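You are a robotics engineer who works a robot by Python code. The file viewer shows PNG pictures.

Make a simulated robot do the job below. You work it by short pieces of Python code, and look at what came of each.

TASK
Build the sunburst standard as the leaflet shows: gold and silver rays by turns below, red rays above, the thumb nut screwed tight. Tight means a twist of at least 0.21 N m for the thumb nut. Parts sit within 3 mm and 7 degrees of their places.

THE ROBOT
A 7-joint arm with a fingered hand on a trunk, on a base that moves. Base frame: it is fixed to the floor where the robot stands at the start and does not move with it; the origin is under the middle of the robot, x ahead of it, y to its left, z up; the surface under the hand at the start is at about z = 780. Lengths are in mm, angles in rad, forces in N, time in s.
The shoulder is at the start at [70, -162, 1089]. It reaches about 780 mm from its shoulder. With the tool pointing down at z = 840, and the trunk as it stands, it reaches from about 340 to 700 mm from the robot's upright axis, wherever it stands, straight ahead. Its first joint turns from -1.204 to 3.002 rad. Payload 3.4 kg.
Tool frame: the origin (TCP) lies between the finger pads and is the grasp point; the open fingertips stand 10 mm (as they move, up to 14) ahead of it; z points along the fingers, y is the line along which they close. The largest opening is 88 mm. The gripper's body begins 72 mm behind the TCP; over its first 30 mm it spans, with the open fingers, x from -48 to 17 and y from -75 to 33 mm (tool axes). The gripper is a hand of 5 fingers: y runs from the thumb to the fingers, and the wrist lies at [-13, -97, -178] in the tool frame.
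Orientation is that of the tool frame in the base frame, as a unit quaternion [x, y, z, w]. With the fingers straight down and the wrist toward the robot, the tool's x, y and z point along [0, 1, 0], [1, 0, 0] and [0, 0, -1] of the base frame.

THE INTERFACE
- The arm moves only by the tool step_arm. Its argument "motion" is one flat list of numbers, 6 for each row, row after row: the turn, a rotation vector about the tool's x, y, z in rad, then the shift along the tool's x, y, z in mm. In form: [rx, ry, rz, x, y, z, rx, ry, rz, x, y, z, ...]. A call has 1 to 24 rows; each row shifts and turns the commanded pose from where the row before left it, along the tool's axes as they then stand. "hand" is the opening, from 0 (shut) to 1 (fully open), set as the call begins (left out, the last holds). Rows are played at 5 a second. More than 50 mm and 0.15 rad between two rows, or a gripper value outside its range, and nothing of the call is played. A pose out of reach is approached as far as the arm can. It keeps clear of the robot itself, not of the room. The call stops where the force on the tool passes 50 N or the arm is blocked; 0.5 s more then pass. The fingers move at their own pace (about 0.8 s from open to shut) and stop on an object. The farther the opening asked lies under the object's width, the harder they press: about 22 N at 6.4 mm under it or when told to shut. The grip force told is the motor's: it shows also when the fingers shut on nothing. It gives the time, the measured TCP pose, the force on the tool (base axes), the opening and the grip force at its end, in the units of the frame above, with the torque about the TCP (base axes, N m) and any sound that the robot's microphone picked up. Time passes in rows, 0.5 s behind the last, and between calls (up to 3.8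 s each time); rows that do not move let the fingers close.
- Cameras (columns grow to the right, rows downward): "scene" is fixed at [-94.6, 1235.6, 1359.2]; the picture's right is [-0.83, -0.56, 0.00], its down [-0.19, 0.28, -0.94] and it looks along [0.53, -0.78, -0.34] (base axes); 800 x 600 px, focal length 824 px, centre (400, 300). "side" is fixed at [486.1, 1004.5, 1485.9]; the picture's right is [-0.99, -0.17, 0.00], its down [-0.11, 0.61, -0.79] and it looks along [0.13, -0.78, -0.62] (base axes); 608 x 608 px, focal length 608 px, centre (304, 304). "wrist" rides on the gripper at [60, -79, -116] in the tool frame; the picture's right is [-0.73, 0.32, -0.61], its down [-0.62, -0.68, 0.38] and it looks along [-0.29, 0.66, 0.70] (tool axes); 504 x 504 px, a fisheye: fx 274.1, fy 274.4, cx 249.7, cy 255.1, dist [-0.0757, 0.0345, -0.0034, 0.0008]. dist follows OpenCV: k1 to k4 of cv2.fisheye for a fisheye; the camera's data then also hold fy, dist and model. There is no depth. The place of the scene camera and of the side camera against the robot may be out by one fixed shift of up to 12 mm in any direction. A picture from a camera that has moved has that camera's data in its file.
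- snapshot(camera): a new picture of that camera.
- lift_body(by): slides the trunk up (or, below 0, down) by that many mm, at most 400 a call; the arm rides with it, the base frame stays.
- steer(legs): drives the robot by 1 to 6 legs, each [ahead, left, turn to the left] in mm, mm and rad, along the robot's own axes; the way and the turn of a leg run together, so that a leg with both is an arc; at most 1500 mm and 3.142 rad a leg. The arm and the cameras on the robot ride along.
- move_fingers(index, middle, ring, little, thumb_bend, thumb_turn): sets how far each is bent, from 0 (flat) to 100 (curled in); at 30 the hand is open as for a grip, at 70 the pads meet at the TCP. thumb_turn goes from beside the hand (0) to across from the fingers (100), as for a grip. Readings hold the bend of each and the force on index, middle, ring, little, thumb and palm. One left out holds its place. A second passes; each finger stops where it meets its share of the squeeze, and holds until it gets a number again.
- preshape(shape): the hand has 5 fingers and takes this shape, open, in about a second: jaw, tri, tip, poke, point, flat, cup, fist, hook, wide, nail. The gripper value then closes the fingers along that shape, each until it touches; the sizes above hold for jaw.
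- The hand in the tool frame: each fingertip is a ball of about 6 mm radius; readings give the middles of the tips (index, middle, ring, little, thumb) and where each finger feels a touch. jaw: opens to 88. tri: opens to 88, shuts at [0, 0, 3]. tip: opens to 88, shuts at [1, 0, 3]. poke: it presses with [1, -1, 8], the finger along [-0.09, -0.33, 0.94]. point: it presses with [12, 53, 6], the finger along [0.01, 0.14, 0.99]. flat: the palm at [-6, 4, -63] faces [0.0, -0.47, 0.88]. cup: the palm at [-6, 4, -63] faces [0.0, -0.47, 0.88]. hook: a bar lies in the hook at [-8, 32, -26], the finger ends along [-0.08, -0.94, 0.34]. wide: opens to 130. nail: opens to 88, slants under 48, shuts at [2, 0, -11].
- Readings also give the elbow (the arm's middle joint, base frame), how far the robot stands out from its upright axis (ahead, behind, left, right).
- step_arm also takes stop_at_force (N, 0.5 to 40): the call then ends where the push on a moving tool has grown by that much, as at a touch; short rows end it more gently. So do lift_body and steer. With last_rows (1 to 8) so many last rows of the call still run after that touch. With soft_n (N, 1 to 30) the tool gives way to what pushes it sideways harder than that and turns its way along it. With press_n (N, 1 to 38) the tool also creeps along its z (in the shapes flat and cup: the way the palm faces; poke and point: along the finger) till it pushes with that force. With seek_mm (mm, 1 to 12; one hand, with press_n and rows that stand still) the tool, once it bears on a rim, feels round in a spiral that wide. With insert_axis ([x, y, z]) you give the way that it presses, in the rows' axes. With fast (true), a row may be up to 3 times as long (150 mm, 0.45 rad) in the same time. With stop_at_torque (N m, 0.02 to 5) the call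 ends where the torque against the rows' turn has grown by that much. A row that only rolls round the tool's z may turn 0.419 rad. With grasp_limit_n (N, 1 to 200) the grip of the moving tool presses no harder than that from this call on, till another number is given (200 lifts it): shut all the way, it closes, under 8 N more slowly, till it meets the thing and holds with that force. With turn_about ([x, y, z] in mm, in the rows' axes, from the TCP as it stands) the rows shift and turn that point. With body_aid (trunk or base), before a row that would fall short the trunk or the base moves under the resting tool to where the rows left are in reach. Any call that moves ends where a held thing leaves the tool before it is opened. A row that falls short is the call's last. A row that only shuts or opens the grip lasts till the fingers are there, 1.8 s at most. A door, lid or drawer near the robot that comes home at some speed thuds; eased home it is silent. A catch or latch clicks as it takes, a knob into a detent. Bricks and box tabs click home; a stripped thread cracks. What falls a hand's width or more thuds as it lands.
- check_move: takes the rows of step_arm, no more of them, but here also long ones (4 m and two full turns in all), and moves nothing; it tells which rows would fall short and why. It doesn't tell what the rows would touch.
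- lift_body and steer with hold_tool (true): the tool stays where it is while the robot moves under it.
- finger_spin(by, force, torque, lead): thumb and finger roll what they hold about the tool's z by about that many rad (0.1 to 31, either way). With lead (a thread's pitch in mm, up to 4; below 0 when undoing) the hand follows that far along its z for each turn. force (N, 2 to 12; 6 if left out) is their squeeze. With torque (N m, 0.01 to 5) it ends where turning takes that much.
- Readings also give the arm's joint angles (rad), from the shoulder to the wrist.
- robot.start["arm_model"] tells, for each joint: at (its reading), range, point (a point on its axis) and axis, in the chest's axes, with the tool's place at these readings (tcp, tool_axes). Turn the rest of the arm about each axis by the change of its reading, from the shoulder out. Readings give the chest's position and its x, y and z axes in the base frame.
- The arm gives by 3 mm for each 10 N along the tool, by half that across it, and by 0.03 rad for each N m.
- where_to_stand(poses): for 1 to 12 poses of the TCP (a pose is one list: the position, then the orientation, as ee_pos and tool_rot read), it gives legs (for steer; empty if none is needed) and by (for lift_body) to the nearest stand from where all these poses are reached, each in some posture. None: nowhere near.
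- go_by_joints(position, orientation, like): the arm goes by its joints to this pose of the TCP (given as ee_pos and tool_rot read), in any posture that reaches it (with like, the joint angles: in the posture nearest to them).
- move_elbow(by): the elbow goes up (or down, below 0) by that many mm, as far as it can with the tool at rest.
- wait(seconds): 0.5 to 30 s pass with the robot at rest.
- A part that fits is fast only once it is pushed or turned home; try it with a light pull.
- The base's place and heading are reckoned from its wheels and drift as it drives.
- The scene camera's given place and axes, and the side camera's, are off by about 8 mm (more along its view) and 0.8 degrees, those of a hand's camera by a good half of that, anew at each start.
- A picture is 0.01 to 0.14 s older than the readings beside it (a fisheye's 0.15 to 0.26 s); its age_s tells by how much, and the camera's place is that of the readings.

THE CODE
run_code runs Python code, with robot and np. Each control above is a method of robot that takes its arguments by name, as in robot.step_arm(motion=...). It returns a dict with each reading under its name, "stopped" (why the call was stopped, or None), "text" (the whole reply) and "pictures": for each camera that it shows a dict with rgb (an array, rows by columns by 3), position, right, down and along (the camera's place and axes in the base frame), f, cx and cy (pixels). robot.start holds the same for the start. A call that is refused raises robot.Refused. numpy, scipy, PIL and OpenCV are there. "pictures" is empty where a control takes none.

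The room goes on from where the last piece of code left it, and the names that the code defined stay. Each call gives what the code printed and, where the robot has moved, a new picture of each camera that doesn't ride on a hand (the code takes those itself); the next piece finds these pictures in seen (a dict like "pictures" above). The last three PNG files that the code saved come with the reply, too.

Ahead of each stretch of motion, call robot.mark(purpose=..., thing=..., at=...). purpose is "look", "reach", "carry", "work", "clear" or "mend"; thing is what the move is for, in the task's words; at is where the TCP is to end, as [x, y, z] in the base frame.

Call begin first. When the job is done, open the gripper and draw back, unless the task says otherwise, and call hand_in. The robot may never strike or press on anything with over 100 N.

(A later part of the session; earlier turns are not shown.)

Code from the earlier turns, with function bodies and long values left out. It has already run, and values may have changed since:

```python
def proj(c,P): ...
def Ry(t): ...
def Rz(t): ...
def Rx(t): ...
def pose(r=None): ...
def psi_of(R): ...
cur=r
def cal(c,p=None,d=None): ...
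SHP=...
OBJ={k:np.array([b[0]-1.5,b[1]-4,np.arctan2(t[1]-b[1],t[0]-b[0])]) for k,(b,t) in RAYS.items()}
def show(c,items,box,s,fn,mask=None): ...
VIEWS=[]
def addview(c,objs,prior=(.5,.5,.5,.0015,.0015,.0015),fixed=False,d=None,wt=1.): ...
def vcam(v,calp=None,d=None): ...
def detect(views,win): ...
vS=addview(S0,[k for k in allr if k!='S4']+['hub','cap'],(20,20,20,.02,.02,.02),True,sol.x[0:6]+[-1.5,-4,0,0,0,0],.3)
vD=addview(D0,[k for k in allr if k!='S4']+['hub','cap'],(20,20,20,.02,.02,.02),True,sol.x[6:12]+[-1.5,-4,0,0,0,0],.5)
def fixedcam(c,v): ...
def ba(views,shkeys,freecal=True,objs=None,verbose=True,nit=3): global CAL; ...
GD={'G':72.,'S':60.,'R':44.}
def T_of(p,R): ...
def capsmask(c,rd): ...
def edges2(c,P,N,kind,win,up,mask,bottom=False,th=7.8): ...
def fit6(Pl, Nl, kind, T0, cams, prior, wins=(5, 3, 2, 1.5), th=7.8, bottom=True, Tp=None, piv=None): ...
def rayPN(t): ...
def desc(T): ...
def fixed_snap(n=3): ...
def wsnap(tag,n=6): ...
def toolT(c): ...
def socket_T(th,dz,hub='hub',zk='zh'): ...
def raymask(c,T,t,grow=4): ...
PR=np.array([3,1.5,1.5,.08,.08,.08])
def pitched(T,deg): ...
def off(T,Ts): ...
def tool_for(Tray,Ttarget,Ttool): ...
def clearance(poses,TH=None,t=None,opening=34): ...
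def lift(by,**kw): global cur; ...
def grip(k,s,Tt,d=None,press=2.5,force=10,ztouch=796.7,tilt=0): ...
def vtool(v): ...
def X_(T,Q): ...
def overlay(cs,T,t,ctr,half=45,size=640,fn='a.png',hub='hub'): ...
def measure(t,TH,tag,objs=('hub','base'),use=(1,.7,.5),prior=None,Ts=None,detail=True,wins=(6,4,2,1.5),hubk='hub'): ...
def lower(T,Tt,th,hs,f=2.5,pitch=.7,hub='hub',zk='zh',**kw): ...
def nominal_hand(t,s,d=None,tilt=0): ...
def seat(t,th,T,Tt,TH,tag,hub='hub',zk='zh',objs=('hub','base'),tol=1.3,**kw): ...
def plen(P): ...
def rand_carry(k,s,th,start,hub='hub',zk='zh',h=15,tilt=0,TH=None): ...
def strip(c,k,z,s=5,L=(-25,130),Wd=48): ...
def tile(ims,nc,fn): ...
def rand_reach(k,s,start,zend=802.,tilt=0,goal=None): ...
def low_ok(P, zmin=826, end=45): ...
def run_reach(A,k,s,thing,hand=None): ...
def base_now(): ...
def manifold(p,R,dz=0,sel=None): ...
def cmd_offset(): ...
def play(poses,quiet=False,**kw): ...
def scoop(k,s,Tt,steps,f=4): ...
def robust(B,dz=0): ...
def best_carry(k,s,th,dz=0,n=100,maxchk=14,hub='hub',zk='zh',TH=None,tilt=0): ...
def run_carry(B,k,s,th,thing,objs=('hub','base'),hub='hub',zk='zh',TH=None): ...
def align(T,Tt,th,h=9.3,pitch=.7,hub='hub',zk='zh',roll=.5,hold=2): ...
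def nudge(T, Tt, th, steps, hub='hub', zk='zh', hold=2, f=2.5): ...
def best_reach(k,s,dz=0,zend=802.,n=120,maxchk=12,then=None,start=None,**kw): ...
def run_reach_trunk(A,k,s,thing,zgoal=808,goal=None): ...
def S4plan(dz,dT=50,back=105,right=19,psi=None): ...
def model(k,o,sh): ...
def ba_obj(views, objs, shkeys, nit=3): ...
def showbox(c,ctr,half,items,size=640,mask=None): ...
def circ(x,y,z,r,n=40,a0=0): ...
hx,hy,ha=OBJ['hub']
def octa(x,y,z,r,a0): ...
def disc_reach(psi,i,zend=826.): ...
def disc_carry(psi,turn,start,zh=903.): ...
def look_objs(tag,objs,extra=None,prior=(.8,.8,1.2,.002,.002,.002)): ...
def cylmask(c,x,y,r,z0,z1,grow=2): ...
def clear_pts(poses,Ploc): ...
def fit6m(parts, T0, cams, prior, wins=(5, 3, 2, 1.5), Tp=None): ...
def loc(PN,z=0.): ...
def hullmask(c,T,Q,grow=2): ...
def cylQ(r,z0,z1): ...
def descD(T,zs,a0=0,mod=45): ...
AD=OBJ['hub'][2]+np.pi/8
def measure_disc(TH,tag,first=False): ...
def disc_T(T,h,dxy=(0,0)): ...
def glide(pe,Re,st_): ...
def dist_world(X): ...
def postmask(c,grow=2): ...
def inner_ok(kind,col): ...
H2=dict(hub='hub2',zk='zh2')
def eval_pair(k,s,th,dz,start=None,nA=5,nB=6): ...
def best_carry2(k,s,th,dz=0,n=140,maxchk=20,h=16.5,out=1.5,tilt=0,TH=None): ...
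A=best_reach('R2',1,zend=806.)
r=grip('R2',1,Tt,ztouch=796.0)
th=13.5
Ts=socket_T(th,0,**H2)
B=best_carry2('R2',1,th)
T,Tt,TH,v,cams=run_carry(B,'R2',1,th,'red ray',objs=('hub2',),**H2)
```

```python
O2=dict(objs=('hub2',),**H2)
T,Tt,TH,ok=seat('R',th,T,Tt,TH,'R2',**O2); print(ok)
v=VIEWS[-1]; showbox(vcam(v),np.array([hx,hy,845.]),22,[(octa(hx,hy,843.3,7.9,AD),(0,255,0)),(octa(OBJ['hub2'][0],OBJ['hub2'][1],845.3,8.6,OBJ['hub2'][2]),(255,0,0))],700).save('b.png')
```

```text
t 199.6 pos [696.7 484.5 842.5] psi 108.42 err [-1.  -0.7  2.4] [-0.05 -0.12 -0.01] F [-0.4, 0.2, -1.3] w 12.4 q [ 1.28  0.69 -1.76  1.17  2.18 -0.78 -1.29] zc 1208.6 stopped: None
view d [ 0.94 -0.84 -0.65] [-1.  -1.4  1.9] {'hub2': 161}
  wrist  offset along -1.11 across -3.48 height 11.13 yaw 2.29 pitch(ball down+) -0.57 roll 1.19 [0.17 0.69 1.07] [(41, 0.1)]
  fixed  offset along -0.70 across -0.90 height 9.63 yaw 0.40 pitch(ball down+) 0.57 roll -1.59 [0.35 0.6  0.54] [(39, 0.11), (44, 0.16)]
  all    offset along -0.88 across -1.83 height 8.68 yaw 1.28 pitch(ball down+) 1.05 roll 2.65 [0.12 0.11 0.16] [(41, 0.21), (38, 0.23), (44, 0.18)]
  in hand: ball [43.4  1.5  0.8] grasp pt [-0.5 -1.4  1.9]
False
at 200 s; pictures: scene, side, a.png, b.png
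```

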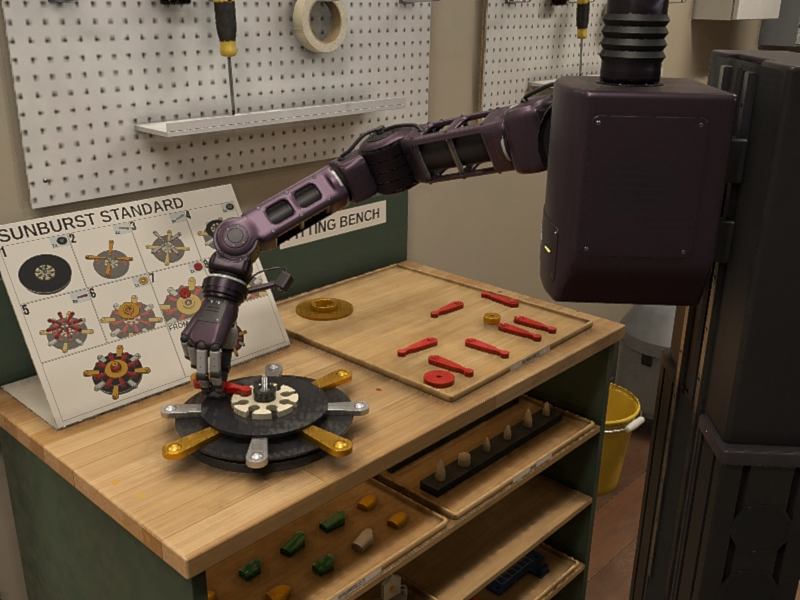

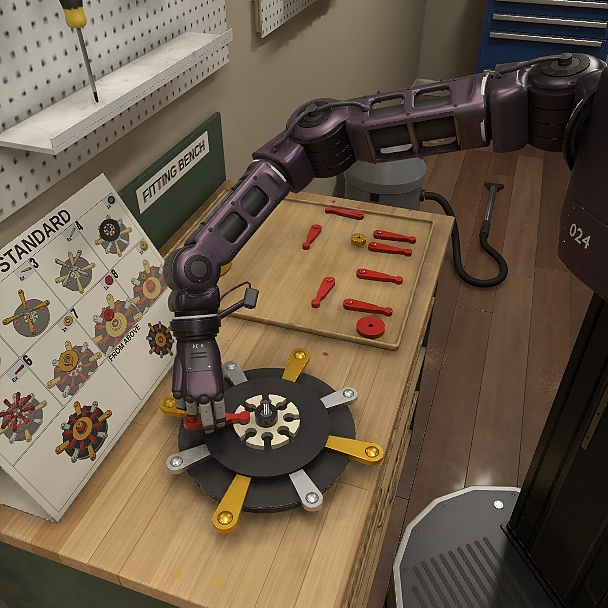

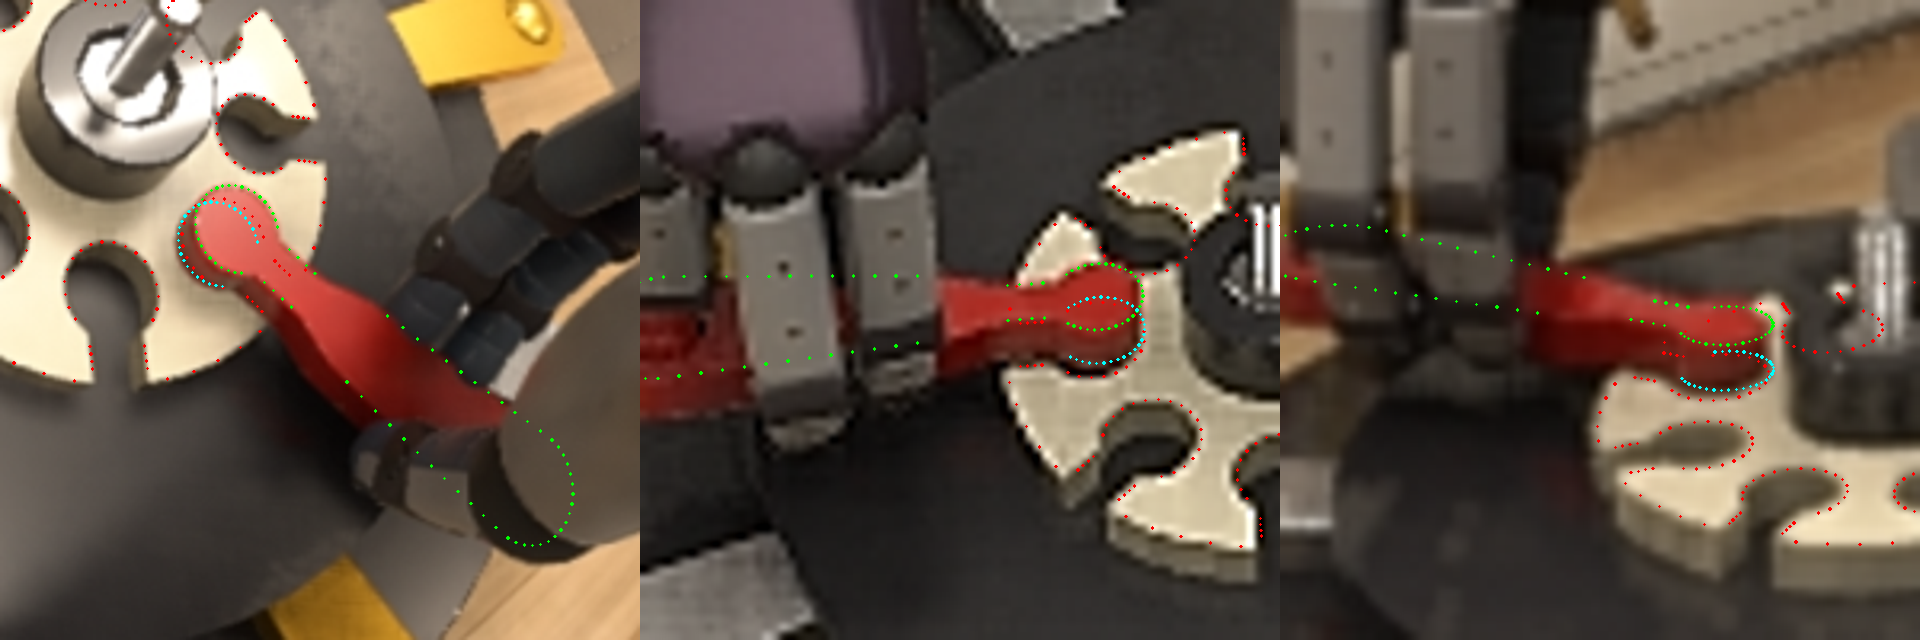

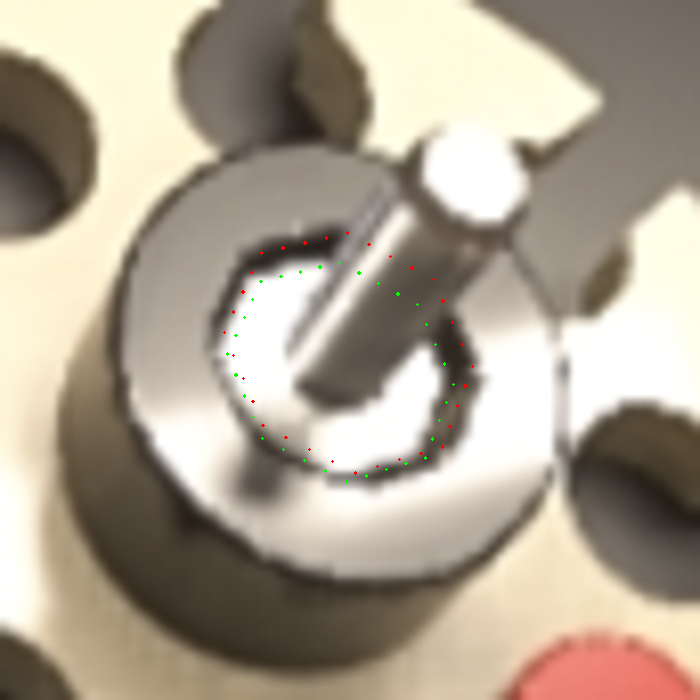

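```python
v1,v2=VIEWS[-2],VIEWS[-1]; Pl,Nl=rayPN('R')
u=proj(vcam(v2),T[:3,3]).astype(int); box=np.array([u[0]-45,u[1]-45,u[0]+65,u[1]+65])
ims=[]
for v_ in (v1,v2):
    c=vcam(v_); Tr=vtool(v_)@TH; e,n,w=edges2(c,X_(Tr,Pl),Nl@Tr[:3,:3].T,'R',2,Tr[:3,2],v_['cams'][0][1])
    ims.append(show(c,[(proj(c,X_(Tr,Pl)),(0,255,0)),(e[w>0],(0,0,255)),(proj(c,model('hub2',OBJ['hub2'],SHP)[0]),(255,255,0))],box,8,None))
tile(ims,2,'a.png')
```

```text
at 200 s; pictures: a.png
```

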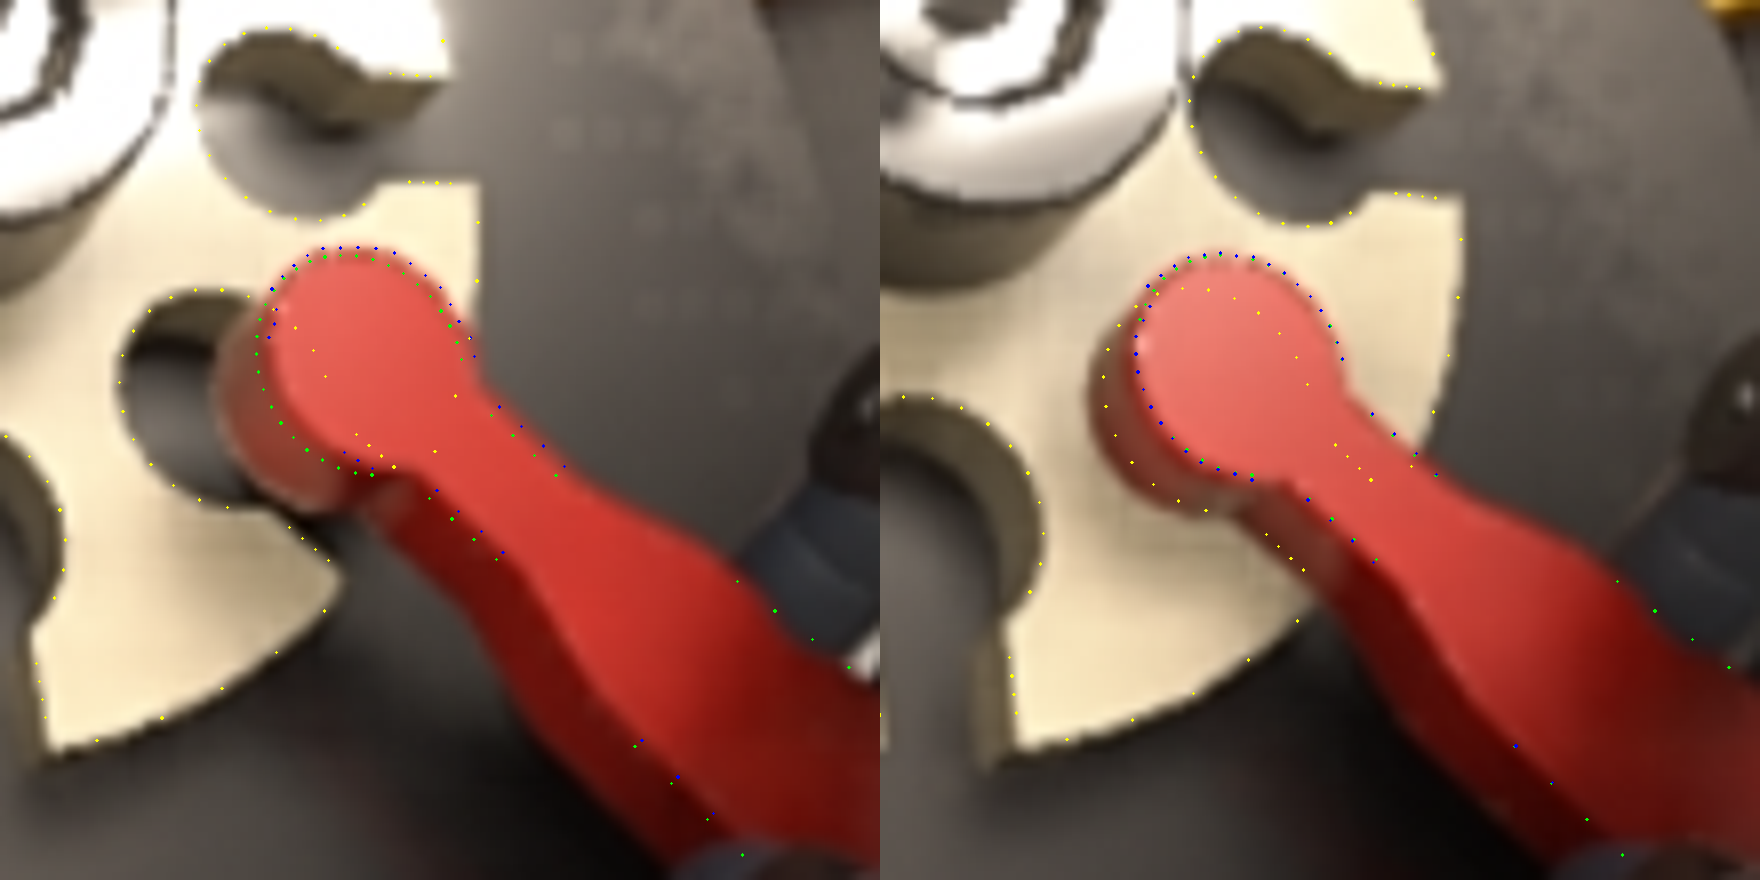

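```python
T,Tt,TH,v,cams=measure('R',TH,'R2c',objs=('hub2',),Ts=Ts,hubk='hub2')
```

```text
view d [ 0.94 -0.85 -0.65] [-1.  -1.4  1.9] {'hub2': 161}
  wrist  offset along -0.98 across -2.49 height 9.62 yaw 2.34 pitch(ball down+) -0.11 roll 3.17 [0.17 0.67 1.12] [(41, 0.11)]
  fixed  offset along -0.67 across -1.00 height 9.54 yaw 0.75 pitch(ball down+) 0.50 roll -0.69 [0.35 0.61 0.54] [(40, 0.09), (45, 0.18)]
  all    offset along -0.87 across -1.83 height 8.67 yaw 1.43 pitch(ball down+) 0.95 roll 3.03 [0.12 0.11 0.16] [(41, 0.16), (38, 0.22), (44, 0.22)]
  in hand: ball [43.4  1.5  0.8] grasp pt [-0.5 -1.3  2. ]
at 200 s; pictures: a.png
```

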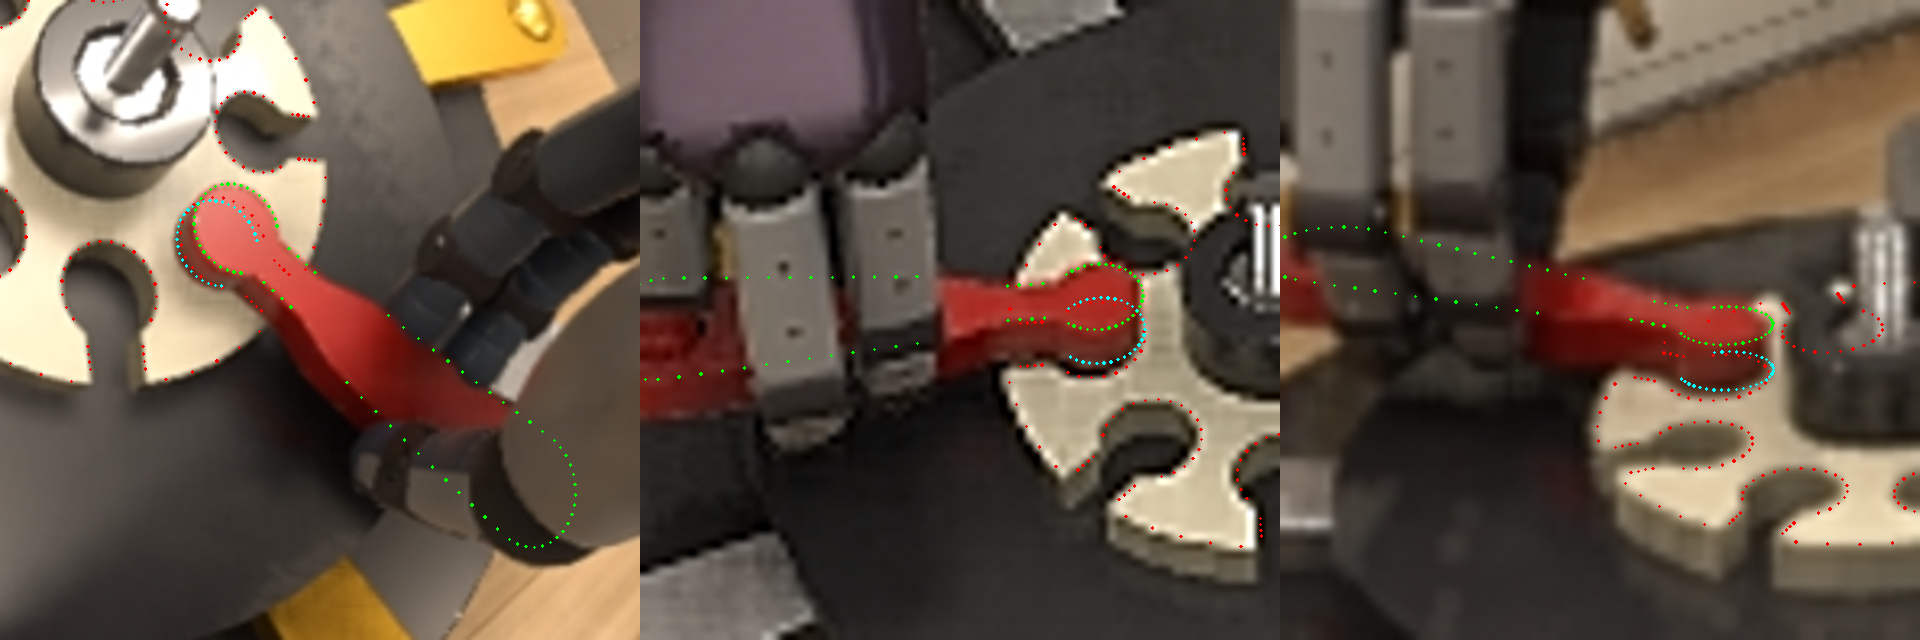

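```python
r=lower(T,Tt,th,[9.1,8.8,8.0,6.5,4.5,2,-.3],pitch=1.,**H2); print(r['finger forces'],r.get('touch'))
T,Tt,TH,v,cams=measure('R',TH,'R2dn',objs=('hub2',),Ts=Ts,hubk='hub2')
```

```text
t 201.4 pos [697.1 485.8 835.1] psi 107.03 err [-0.3  0.4  1.5] [0.11 0.19 0.04] F [0.0, 0.8, 1.5] w 13.4 q [ 1.29  0.68 -1.8   1.16  2.22 -0.74 -1.29] zc 1206.9 stopped: None
[4.4, 5.3, 0.0, 0.1, 9.8, 0.1] [[8.9, 6.6, 2.1], [-6.7, 6.7, 3.1], None, None, [0.7, -11.2, 2.7]]
view d [ 0.5  -0.26 -0.83] [-0.4 -1.9  1.1] {'hub2': 163}
  wrist  offset along 1.64 across 2.12 height 1.39 yaw -2.49 pitch(ball down+) 0.57 roll 2.91 [0.41 1.03 1.74] [(6, 0.19)]
  fixed  offset along 0.31 across 0.98 height 4.17 yaw 1.08 pitch(ball down+) -2.83 roll -2.73 [0.54 0.82 0.73] [(36, 0.33), (14, 0.1)]
  all    offset along -0.28 across 0.06 height 3.92 yaw 2.72 pitch(ball down+) -1.90 roll -3.65 [0.32 0.24 0.23] [(9, 0.26), (38, 0.37), (15, 0.09)]
  in hand: ball [43.3  0.5 -1.9] grasp pt [-0.6 -0.3  1.4]
at 201 s; pictures: scene, side, a.png
```

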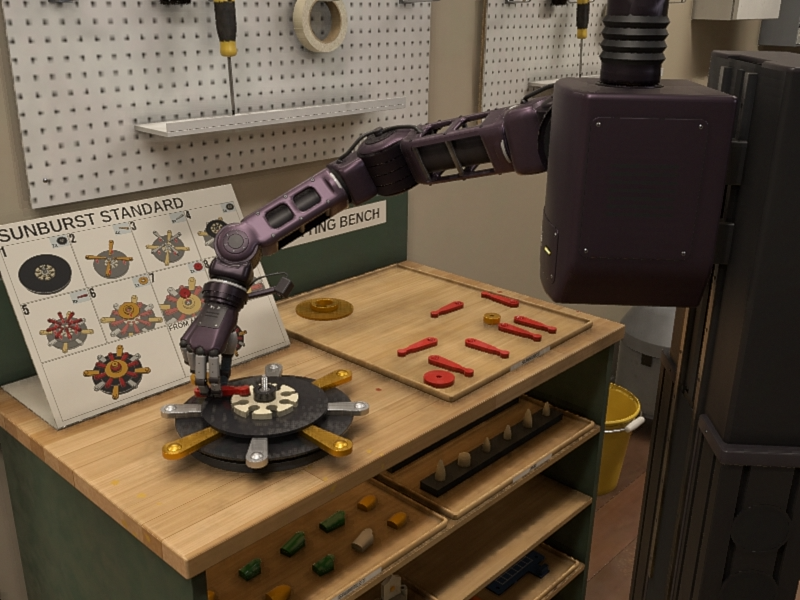

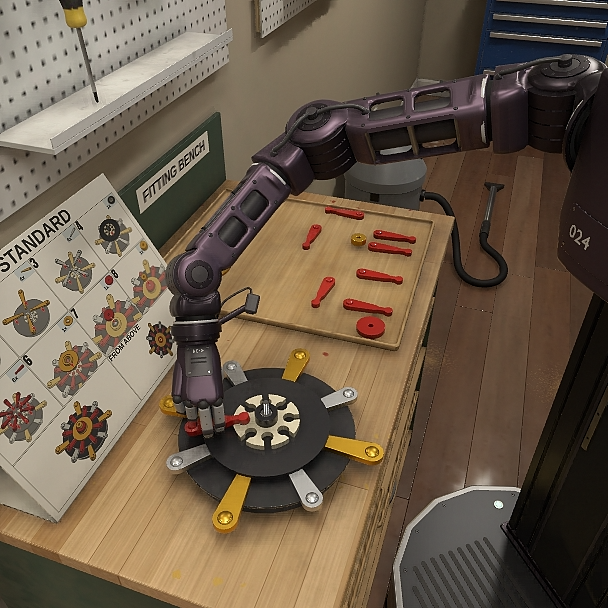

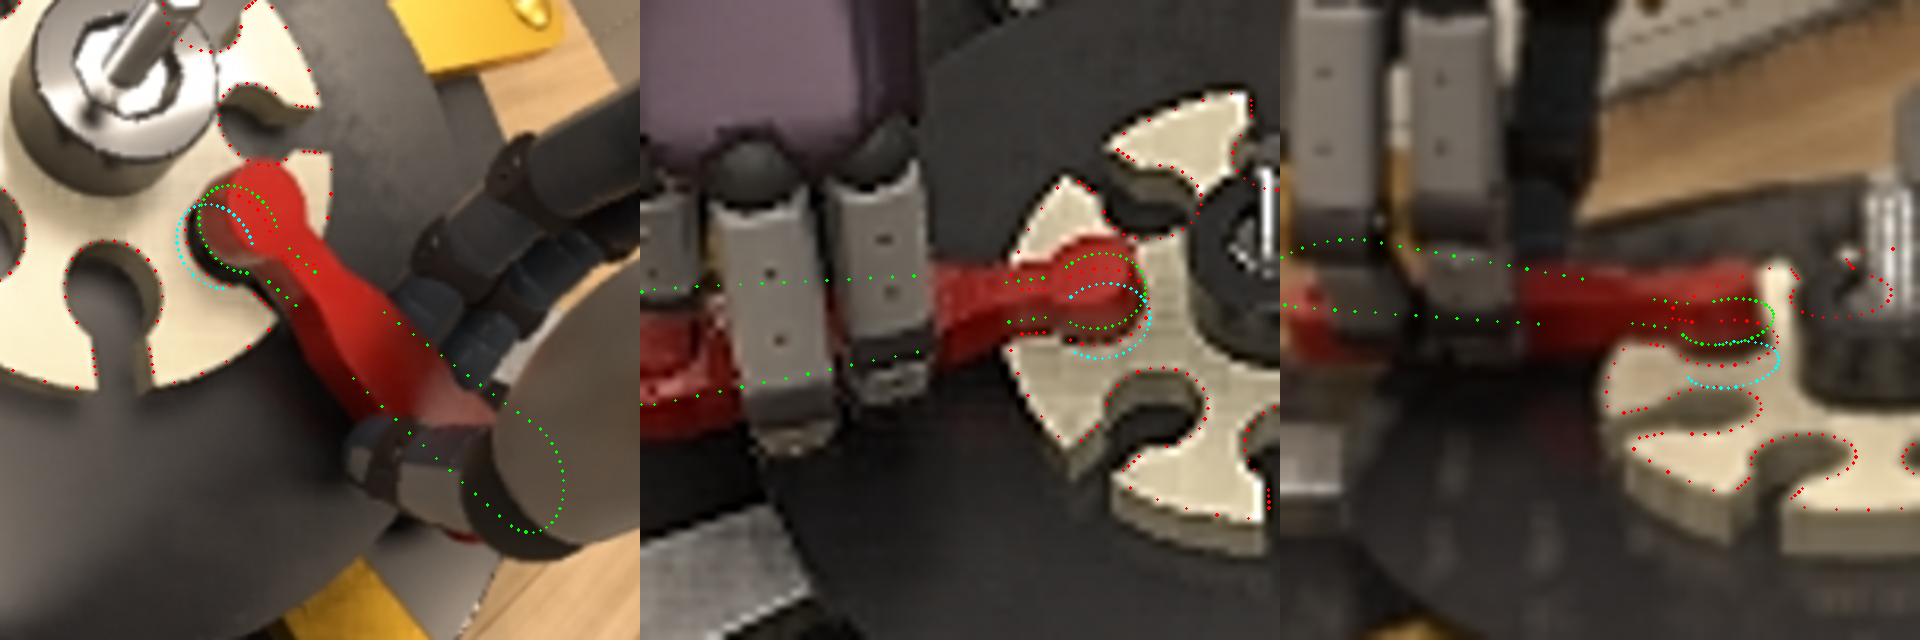

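```python
def tipped(TH,t,deg,yaw=0): d=GD[t]; return TH@T_of([d,0,0],Ry(np.radians(deg))@Rz(np.radians(yaw)))@T_of([-d,0,0],np.eye(3))
def score(T,t,cams):
    Pl,Nl=rayPN(t); s=0
    for c,mask,wt in cams:
        e,n,w=edges2(c,X_(T,Pl),Nl@T[:3,:3].T,t,1.5 if c.get('model') else 1.2,T[:3,2],mask); r=np.abs(((proj(c,X_(T,Pl))-e)*n).sum(1)); s+=wt*(w*np.exp(-r**2/.5)).sum()
    return s
def research(t,TH,Tt,cams,degs=(0,5,10,14),yaws=(0,-5,5),Ts=None,hubk='hub2'):
    Pl,Nl=rayPN(t); out=[]
    for dg in degs:
        for yw in yaws:
            T0=Tt@tipped(TH,t,dg,yw)
            T,sd,info,M=fit6(Pl,Nl,t,T0,cams,PR,wins=(5,3,2,1.5),bottom=False,piv=[GD[t],0,0]); out.append((score(T,t,cams),dg,yw,T,info))
    out.sort(key=lambda x:-x[0])
    for s,dg,yw,T,info in out[:3]: print(round(s,1),dg,yw,off(T,Ts),desc(T).split('yaw')[1][7:],info)
    T=out[0][3]; overlay([x[0] for x in cams],T,t,X_(T,np.array([22.,0,-4])),55,hub=hubk); return T,np.linalg.inv(Tt)@T
print(PR)
T,TH=research('R',TH,Tt,cams,Ts=Ts); print(TH[:3,3].round(1),X_(TH,np.array([44,0,0])).round(1))
```

```text
[3.   1.5  1.5  0.08 0.08 0.08]
69.0 10 -5 offset along 0.13 across 1.64 height 11.48 yaw -0.81 pitch(ball down+) -11.54 roll 3.04 [(38, 0.14), (45, 0.18), (40, 0.36)]
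68.9 14 -5 offset along 0.13 across 1.63 height 11.48 yaw -0.80 pitch(ball down+) -11.57 roll 3.04 [(38, 0.13), (45, 0.19), (40, 0.37)]
68.9 5 0 offset along 0.13 across 1.64 height 11.47 yaw -0.81 pitch(ball down+) -11.52 roll 3.03 [(38, 0.14), (45, 0.18), (40, 0.36)]
[42.4  2.1 -9.4] [-0.1 -1.4  1.2]
at 201 s; pictures: a.png
```

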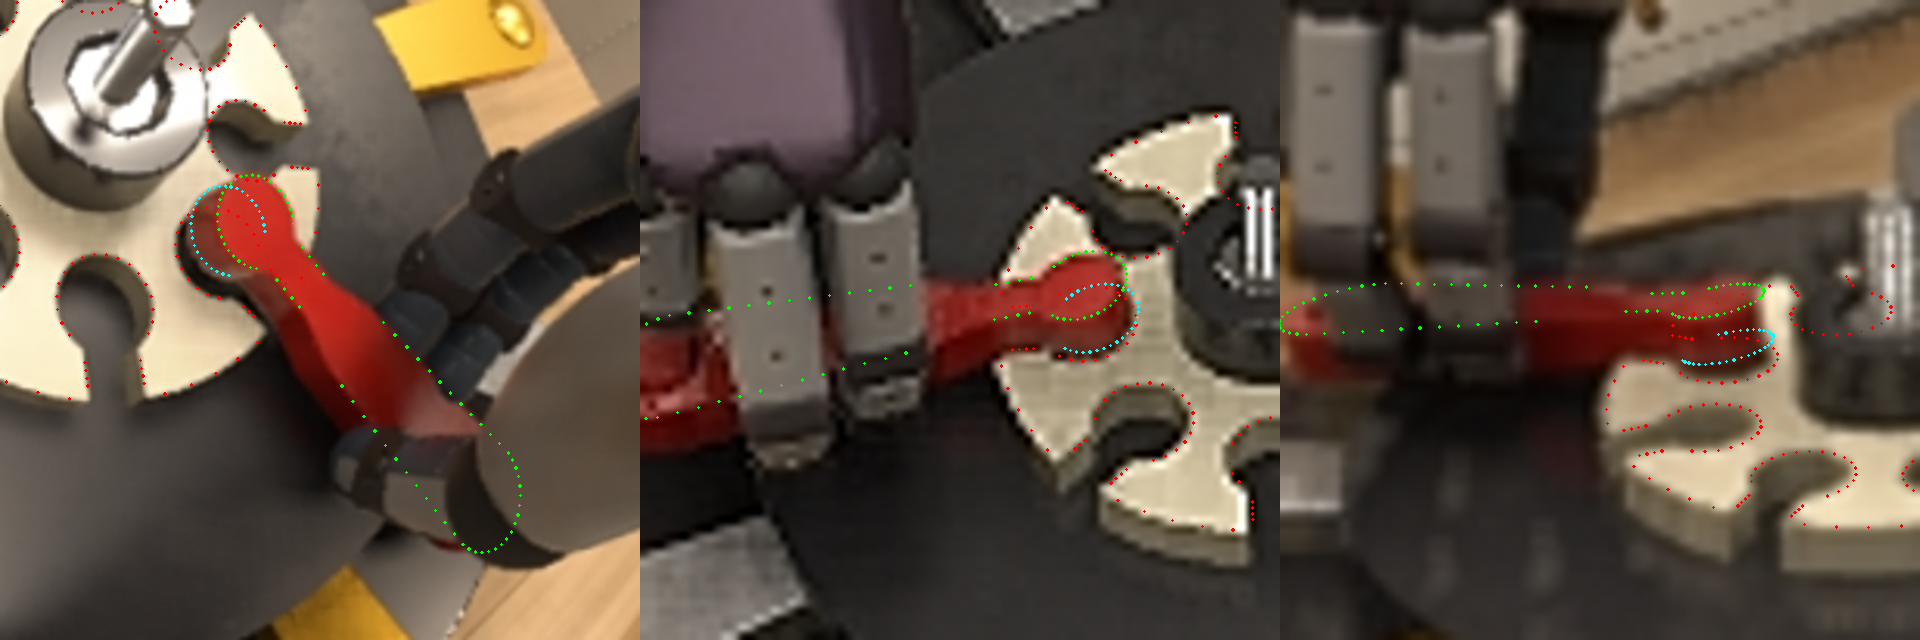

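```python
robot.mark(purpose='mend',thing='red ray: slide it into its socket',at=[697.,484.,835.])
r=nudge(T,Tt,th,[(0.9,0.7,12.),(1.4,0.,12.)],**H2); print(r['finger forces'])
T,Tt,TH_,v,cams=measure('R',TH,'R2n',objs=('hub2',),Ts=Ts,hubk='hub2')
T,TH=research('R',TH,Tt,cams,degs=(0,-4,-8,-12),Ts=Ts); print(TH[:3,3].round(1),X_(TH,np.array([44,0,0])).round(1))
```

```text
t 202.4 pos [698.9 484.6 832.8] psi 107.03 err [ 0.2  0.1 -2.8] [0. 0. 0.] F [-0.4, 0.8, 0.6] w 13.4 q [ 1.29  0.68 -1.8   1.15  2.22 -0.75 -1.3 ] zc 1206.9 stopped: None
[3.7, 6.1, 0.0, 0.0, 9.7, 0.1]
view d [-0.12 -0.42  0.01] [-1.   2.  -7.9] {'hub2': 159}
  wrist  offset along -0.11 across -1.51 height 7.06 yaw 0.45 pitch(ball down+) -7.80 roll 2.55 [0.29 0.75 1.11] [(40, 0.21)]
  fixed  offset along 0.79 across 1.26 height 3.81 yaw -2.70 pitch(ball down+) -3.50 roll 0.77 [0.4  0.58 0.48] [(40, 0.13), (42, 0.11)]
  all    offset along 0.25 across 1.01 height 3.56 yaw -2.41 pitch(ball down+) -4.06 roll 3.60 [0.12 0.11 0.15] [(41, 0.18), (38, 0.26), (41, 0.14)]
  in hand: ball [43.7  3.1 -3. ] grasp pt [ 0.1 -1.1  1.7]
72.9 -4 5 offset along 0.25 across 1.01 height 3.56 yaw -2.39 pitch(ball down+) -4.02 roll 3.60 [(41, 0.18), (38, 0.26), (41, 0.14)]
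72.8 0 0 offset along 0.25 across 1.01 height 3.56 yaw -2.40 pitch(ball down+) -4.06 roll 3.58 [(41, 0.18), (38, 0.26), (41, 0.15)]
72.6 -4 0 offset along 0.25 across 1.01 height 3.55 yaw -2.43 pitch(ball down+) -4.00 roll 3.59 [(41, 0.18), (38, 0.25), (41, 0.14)]
[43.7  3.1 -3. ] [ 0.1 -1.1  1.7]
at 202 s; pictures: scene, side, a.png
```

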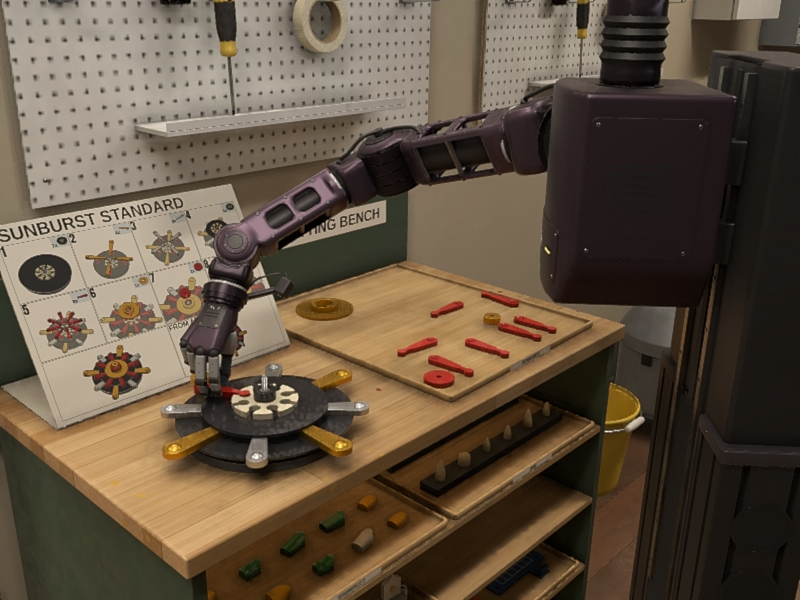

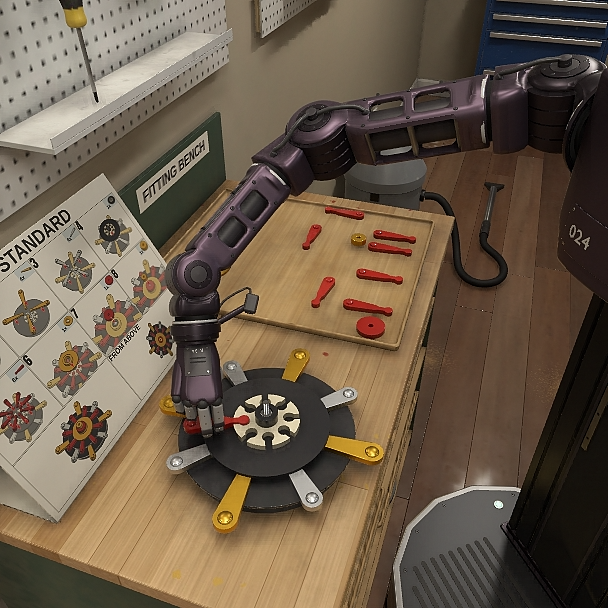

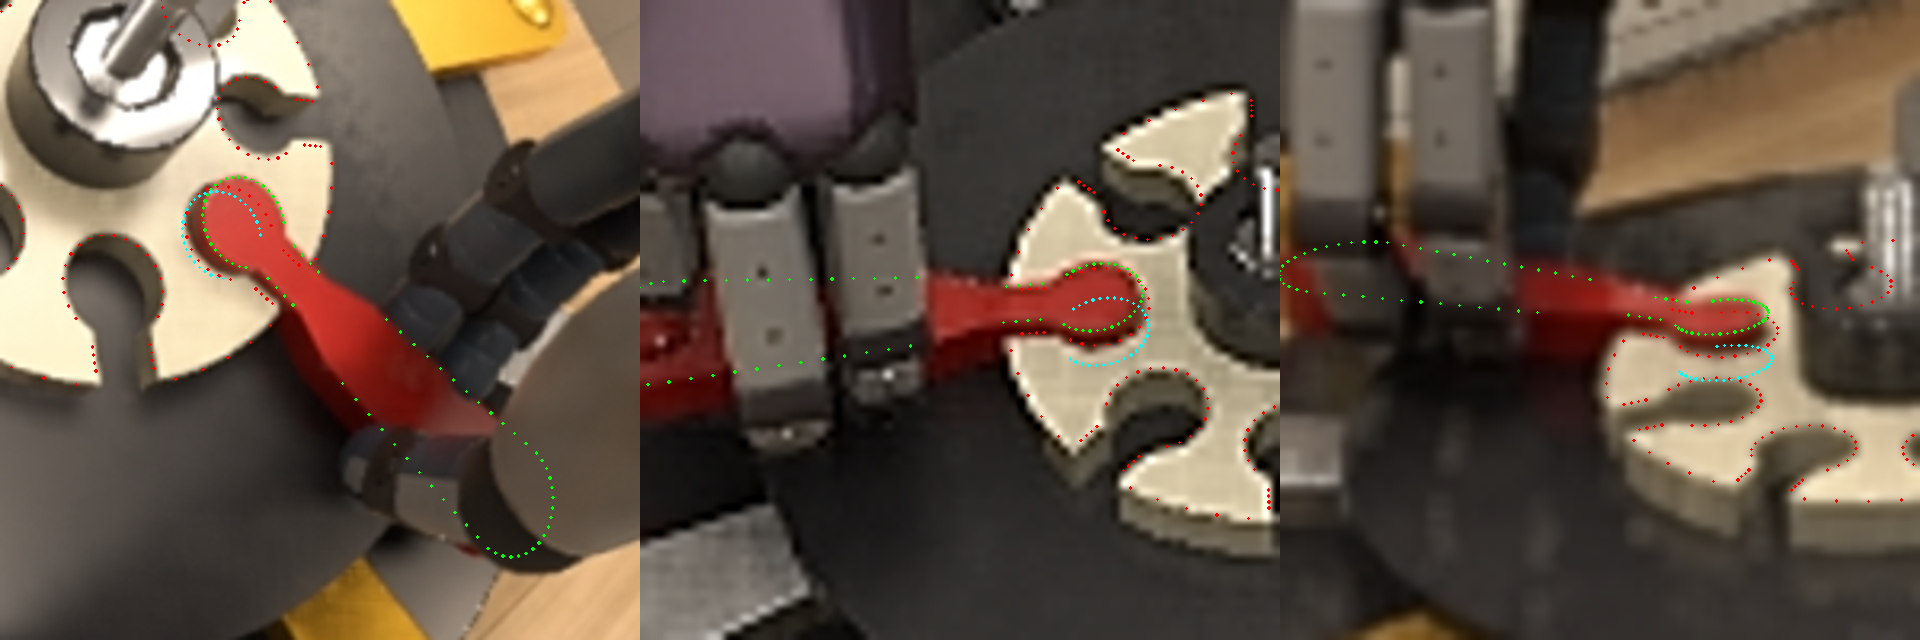

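```python
def refit_hub2(v,cD,cS,Tray=None,t='R',verbose=True):
    vs=[v]
    for c,wt in ((cD,.7),(cS,.5)):
        m=capsmask(c,cur)|postmask(c,1)
        if Tray is not None: m|=raymask(c,Tray,t,2)
        for k in OBJ:
            if k[:2]=='pR': m|=raymask(c,T_of([*OBJ[k][:2],SHP['zh2']],Rz(OBJ[k][2])),'R',0)&~cylmask(c,hx,hy,44,830,830.5,0)
        vs.append((c,m,wt))
    o0=OBJ['hub2'].copy(); o=o0.copy()
    from scipy.optimize import least_squares
    for win in (2,1.5,1.2):
        M=[]
        P,N,kind=model('hub2',o,SHP)
        for c,m,wt in vs[1:]:
            e,n,w=edges2(c,P,N,'H',win,np.array([0,0,1.]),m); M.append((c,e,n,w*np.sqrt(wt)))
        def f(x):
            P=model('hub2',x,SHP)[0]; return np.concatenate([(((proj(c,P)-e)*n).sum(1)*w)[w>0] for c,e,n,w in M]+[(x-o0)*[.3,.3,10]])
        o=least_squares(f,o,loss='cauchy',f_scale=.4,x_scale=[1,1,.02]).x
    OBJ['hub2']=o
    if verbose: print('hub2 dx %.2f dy %.2f yaw %.2f'%(o[0]-hx,o[1]-hy,np.degrees(o[2]-AD)),[int((m[3]>0).sum()) for m in M])
_measure=measure
def measure(t,TH,tag,objs=('hub2',),use=(1,.7,.5),prior=None,Ts=None,detail=True,wins=(6,4,2,1.5),hubk='hub2',search=False):
    th_=None if Ts is None else np.degrees(np.arctan2(Ts[1,0],Ts[0,0]))
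    c=wsnap(tag); v=addview(c,('hub2',),prior=(.8,.8,.8,.002,.002,.002)); hm=v['mask'].copy(); v['mask']=hm|raymask(cal(c),toolT(c)@TH,t,7)|postmask(cal(c))
    Dn,Sn=fixed_snap(); cD=fixedcam(Dn,vD); cS=fixedcam(Sn,vS); Pl,Nl=rayPN(t)
    refit_hub2(v,cD,cS,toolT(c)@TH); Ts=socket_T(th_,0,**H2); globals()['Ts']=Ts
    for win in (4,2,1.5): detect([v],win); ba([v],[],False,objs=[],verbose=False,nit=2)
    Tt=vtool(v)
    cams=[(vcam(v),hm,use[0]),(cD,capsmask(cD,cur),use[1]),(cS,capsmask(cS,cur),use[2])]; v['cams']=cams; pr=PR if prior is None else prior
    print('view d',v['d'][:3].round(2),(v['d'][3:]*1e3).round(1),{k:int((m[2]>0).sum()) for k,m in v['m'].items()},'tool',(Ts[:3,:3].T@(Tt[:3,3]-Ts[:3,3])).round(2))
    rep=lambda n,T,sd,info:print('  %-6s'%n,off(T,Ts),desc(T).split('yaw')[1][7:],sd[:3].round(2),info)
    out=[]
    for dg,yw in ((0,0),(6,0),(11,0),(-6,0),(0,6),(0,-6)):
        T0=Tt@tipped(TH,t,dg,yw); T,sd,info,M=fit6(Pl,Nl,t,T0,cams,pr,wins=(6,4,2,1.5),bottom=False,piv=[GD[t],0,0]); out.append((score(T,t,cams)+(dg==0 and yw==0)*1.,T,sd,info))
    out.sort(key=lambda x:-x[0]); sc,T,sd,info=out[0]
    Tf,sdf,infof,M=fit6(Pl,Nl,t,T,cams[1:],pr,wins=(2,1.5),bottom=False,piv=[GD[t],0,0]); rep('fixed',Tf,sdf,infof)
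    rep('all',T,sd,info); print('  scores',[round(o[0]) for o in out])
    overlay([x[0] for x in cams],T,t,X_(T,np.array([22.,0,-4])),55,hub=hubk)
    THn=np.linalg.inv(Tt)@T; print('  in hand: ball',THn[:3,3].round(1),'grasp pt',X_(THn,np.array([GD[t],0,0])).round(1))
    return T,Tt,THn,v,cams
T,Tt,TH,v,cams=measure('R',TH,'R2n2',Ts=Ts)
```

```text
hub2 dx 0.01 dy 0.16 yaw 1.42 [188, 156]
view d [ 0.86 -0.19  0.15] [-0.9 -0.6 -0.3] {'hub2': 171} tool [44.38 -1.18  2.45]
  fixed  offset along 0.39 across 0.45 height 3.80 yaw -3.92 pitch(ball down+) -3.24 roll 0.79 [0.4  0.58 0.47] [(40, 0.13), (42, 0.08)]
  all    offset along 0.50 across 0.26 height 3.68 yaw -3.64 pitch(ball down+) -3.43 roll 3.29 [0.11 0.11 0.15] [(41, 0.19), (40, 0.21), (39, 0.21)]
  scores [75, 74, 74, 73, 73, 73]
  in hand: ball [43.7  3.2 -3. ] grasp pt [ 0.2 -1.4  1.4]
at 202 s; pictures: a.png
```

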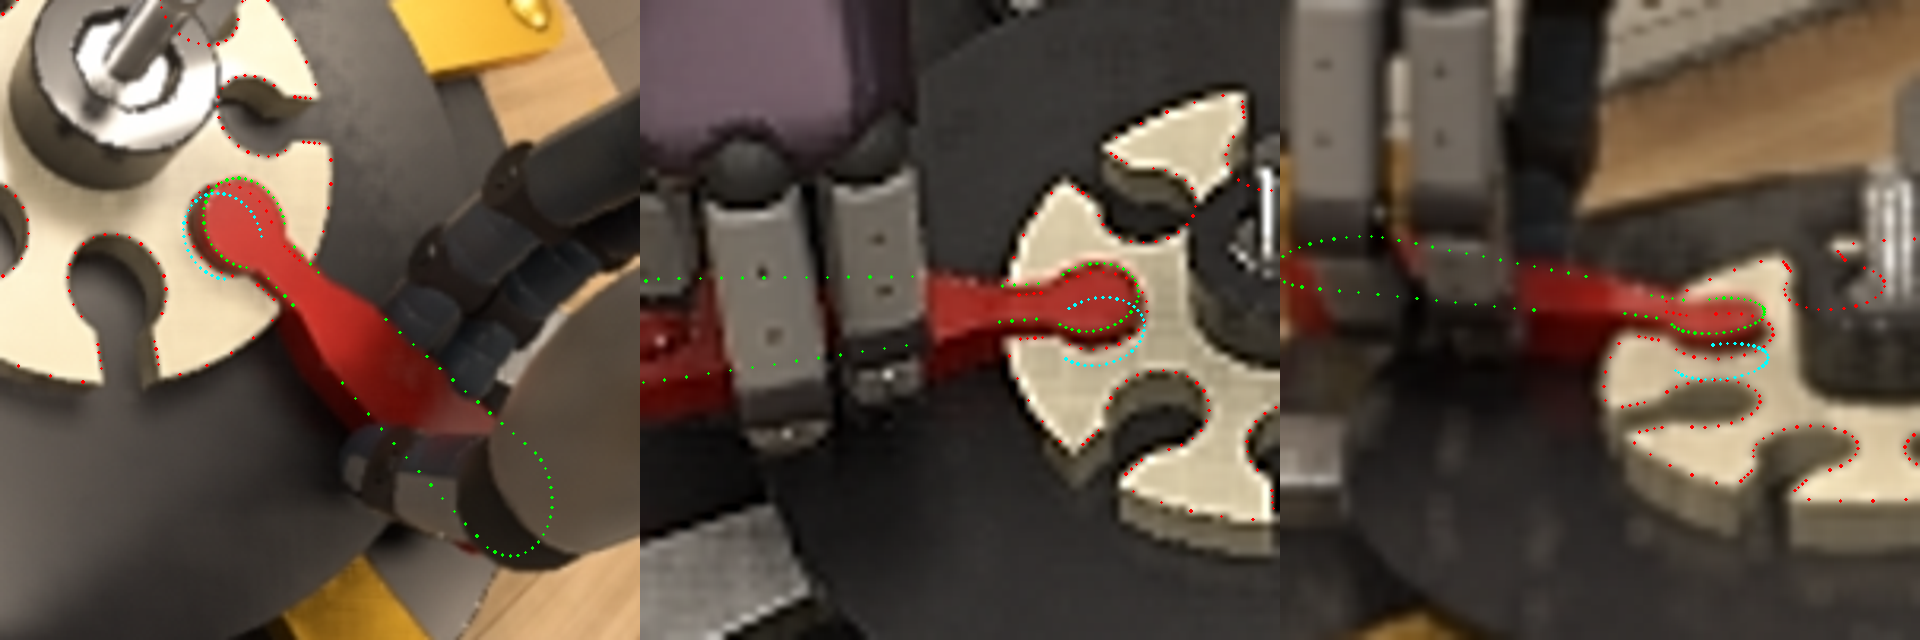

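```python
robot.mark(purpose='carry',thing='red ray',at=[698.,486.,832.])
def settle(T,Tt,th,yaw=None,h=0.0,pitch=.3,n=2,dxy=(0,0)):
    e=np.degrees(OBJ['hub2'][2]-AD); yaw=float(np.clip(-.9*e,-1.5,1.5)) if yaw is None else yaw
    Tg=pitched(socket_T(th,h,**H2)@T_of([dxy[0],dxy[1],0],Rz(np.radians(yaw))),pitch)@T_of(np.zeros(3),Rx(np.arcsin(T[2,1])*.5))
    pe,Re=tool_for(T,Tg,Tt); return play(glide(pe,Re,[((i+1)/n,(i+1)/n) for i in range(n)]+[(1,1)]),stop_at_force=3)
r=settle(T,Tt,th,h=.4,dxy=(.2,0))
T,Tt,TH,v,cams=measure('R',TH,'R2s',Ts=Ts)
```

```text
t 203.2 pos [699.7 486.6 833. ] psi 109.31 err [1.5 0.5 0.7] [ 0.34 -0.03 -0.08] F [0.3, -0.7, 1.3] w 13.4 q [ 1.31  0.69 -1.83  1.21  2.15 -0.7  -1.28] zc 1206.9 stopped: None
hub2 dx 0.28 dy -0.08 yaw 2.09 [185, 154]
view d [ 0.51 -1.31  0.47] [-0.5 -0.4  3.5] {'hub2': 167} tool [44.52 -0.72  3.01]
  fixed  offset along 0.10 across -0.44 height 0.82 yaw -1.32 pitch(ball down+) 0.59 roll 6.68 [0.39 0.97 0.79] [(35, 0.13), (25, 0.1)]
  all    offset along 0.51 across 0.31 height 1.19 yaw -2.53 pitch(ball down+) 0.17 roll 2.94 [0.13 0.12 0.18] [(41, 0.12), (37, 0.25), (25, 0.22)]
  scores [63, 63, 62, 62, 62, 61]
  in hand: ball [43.8  4.3 -2.9] grasp pt [ 0.3 -0.9  1.7]
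at 203 s; pictures: scene, side, a.png
```

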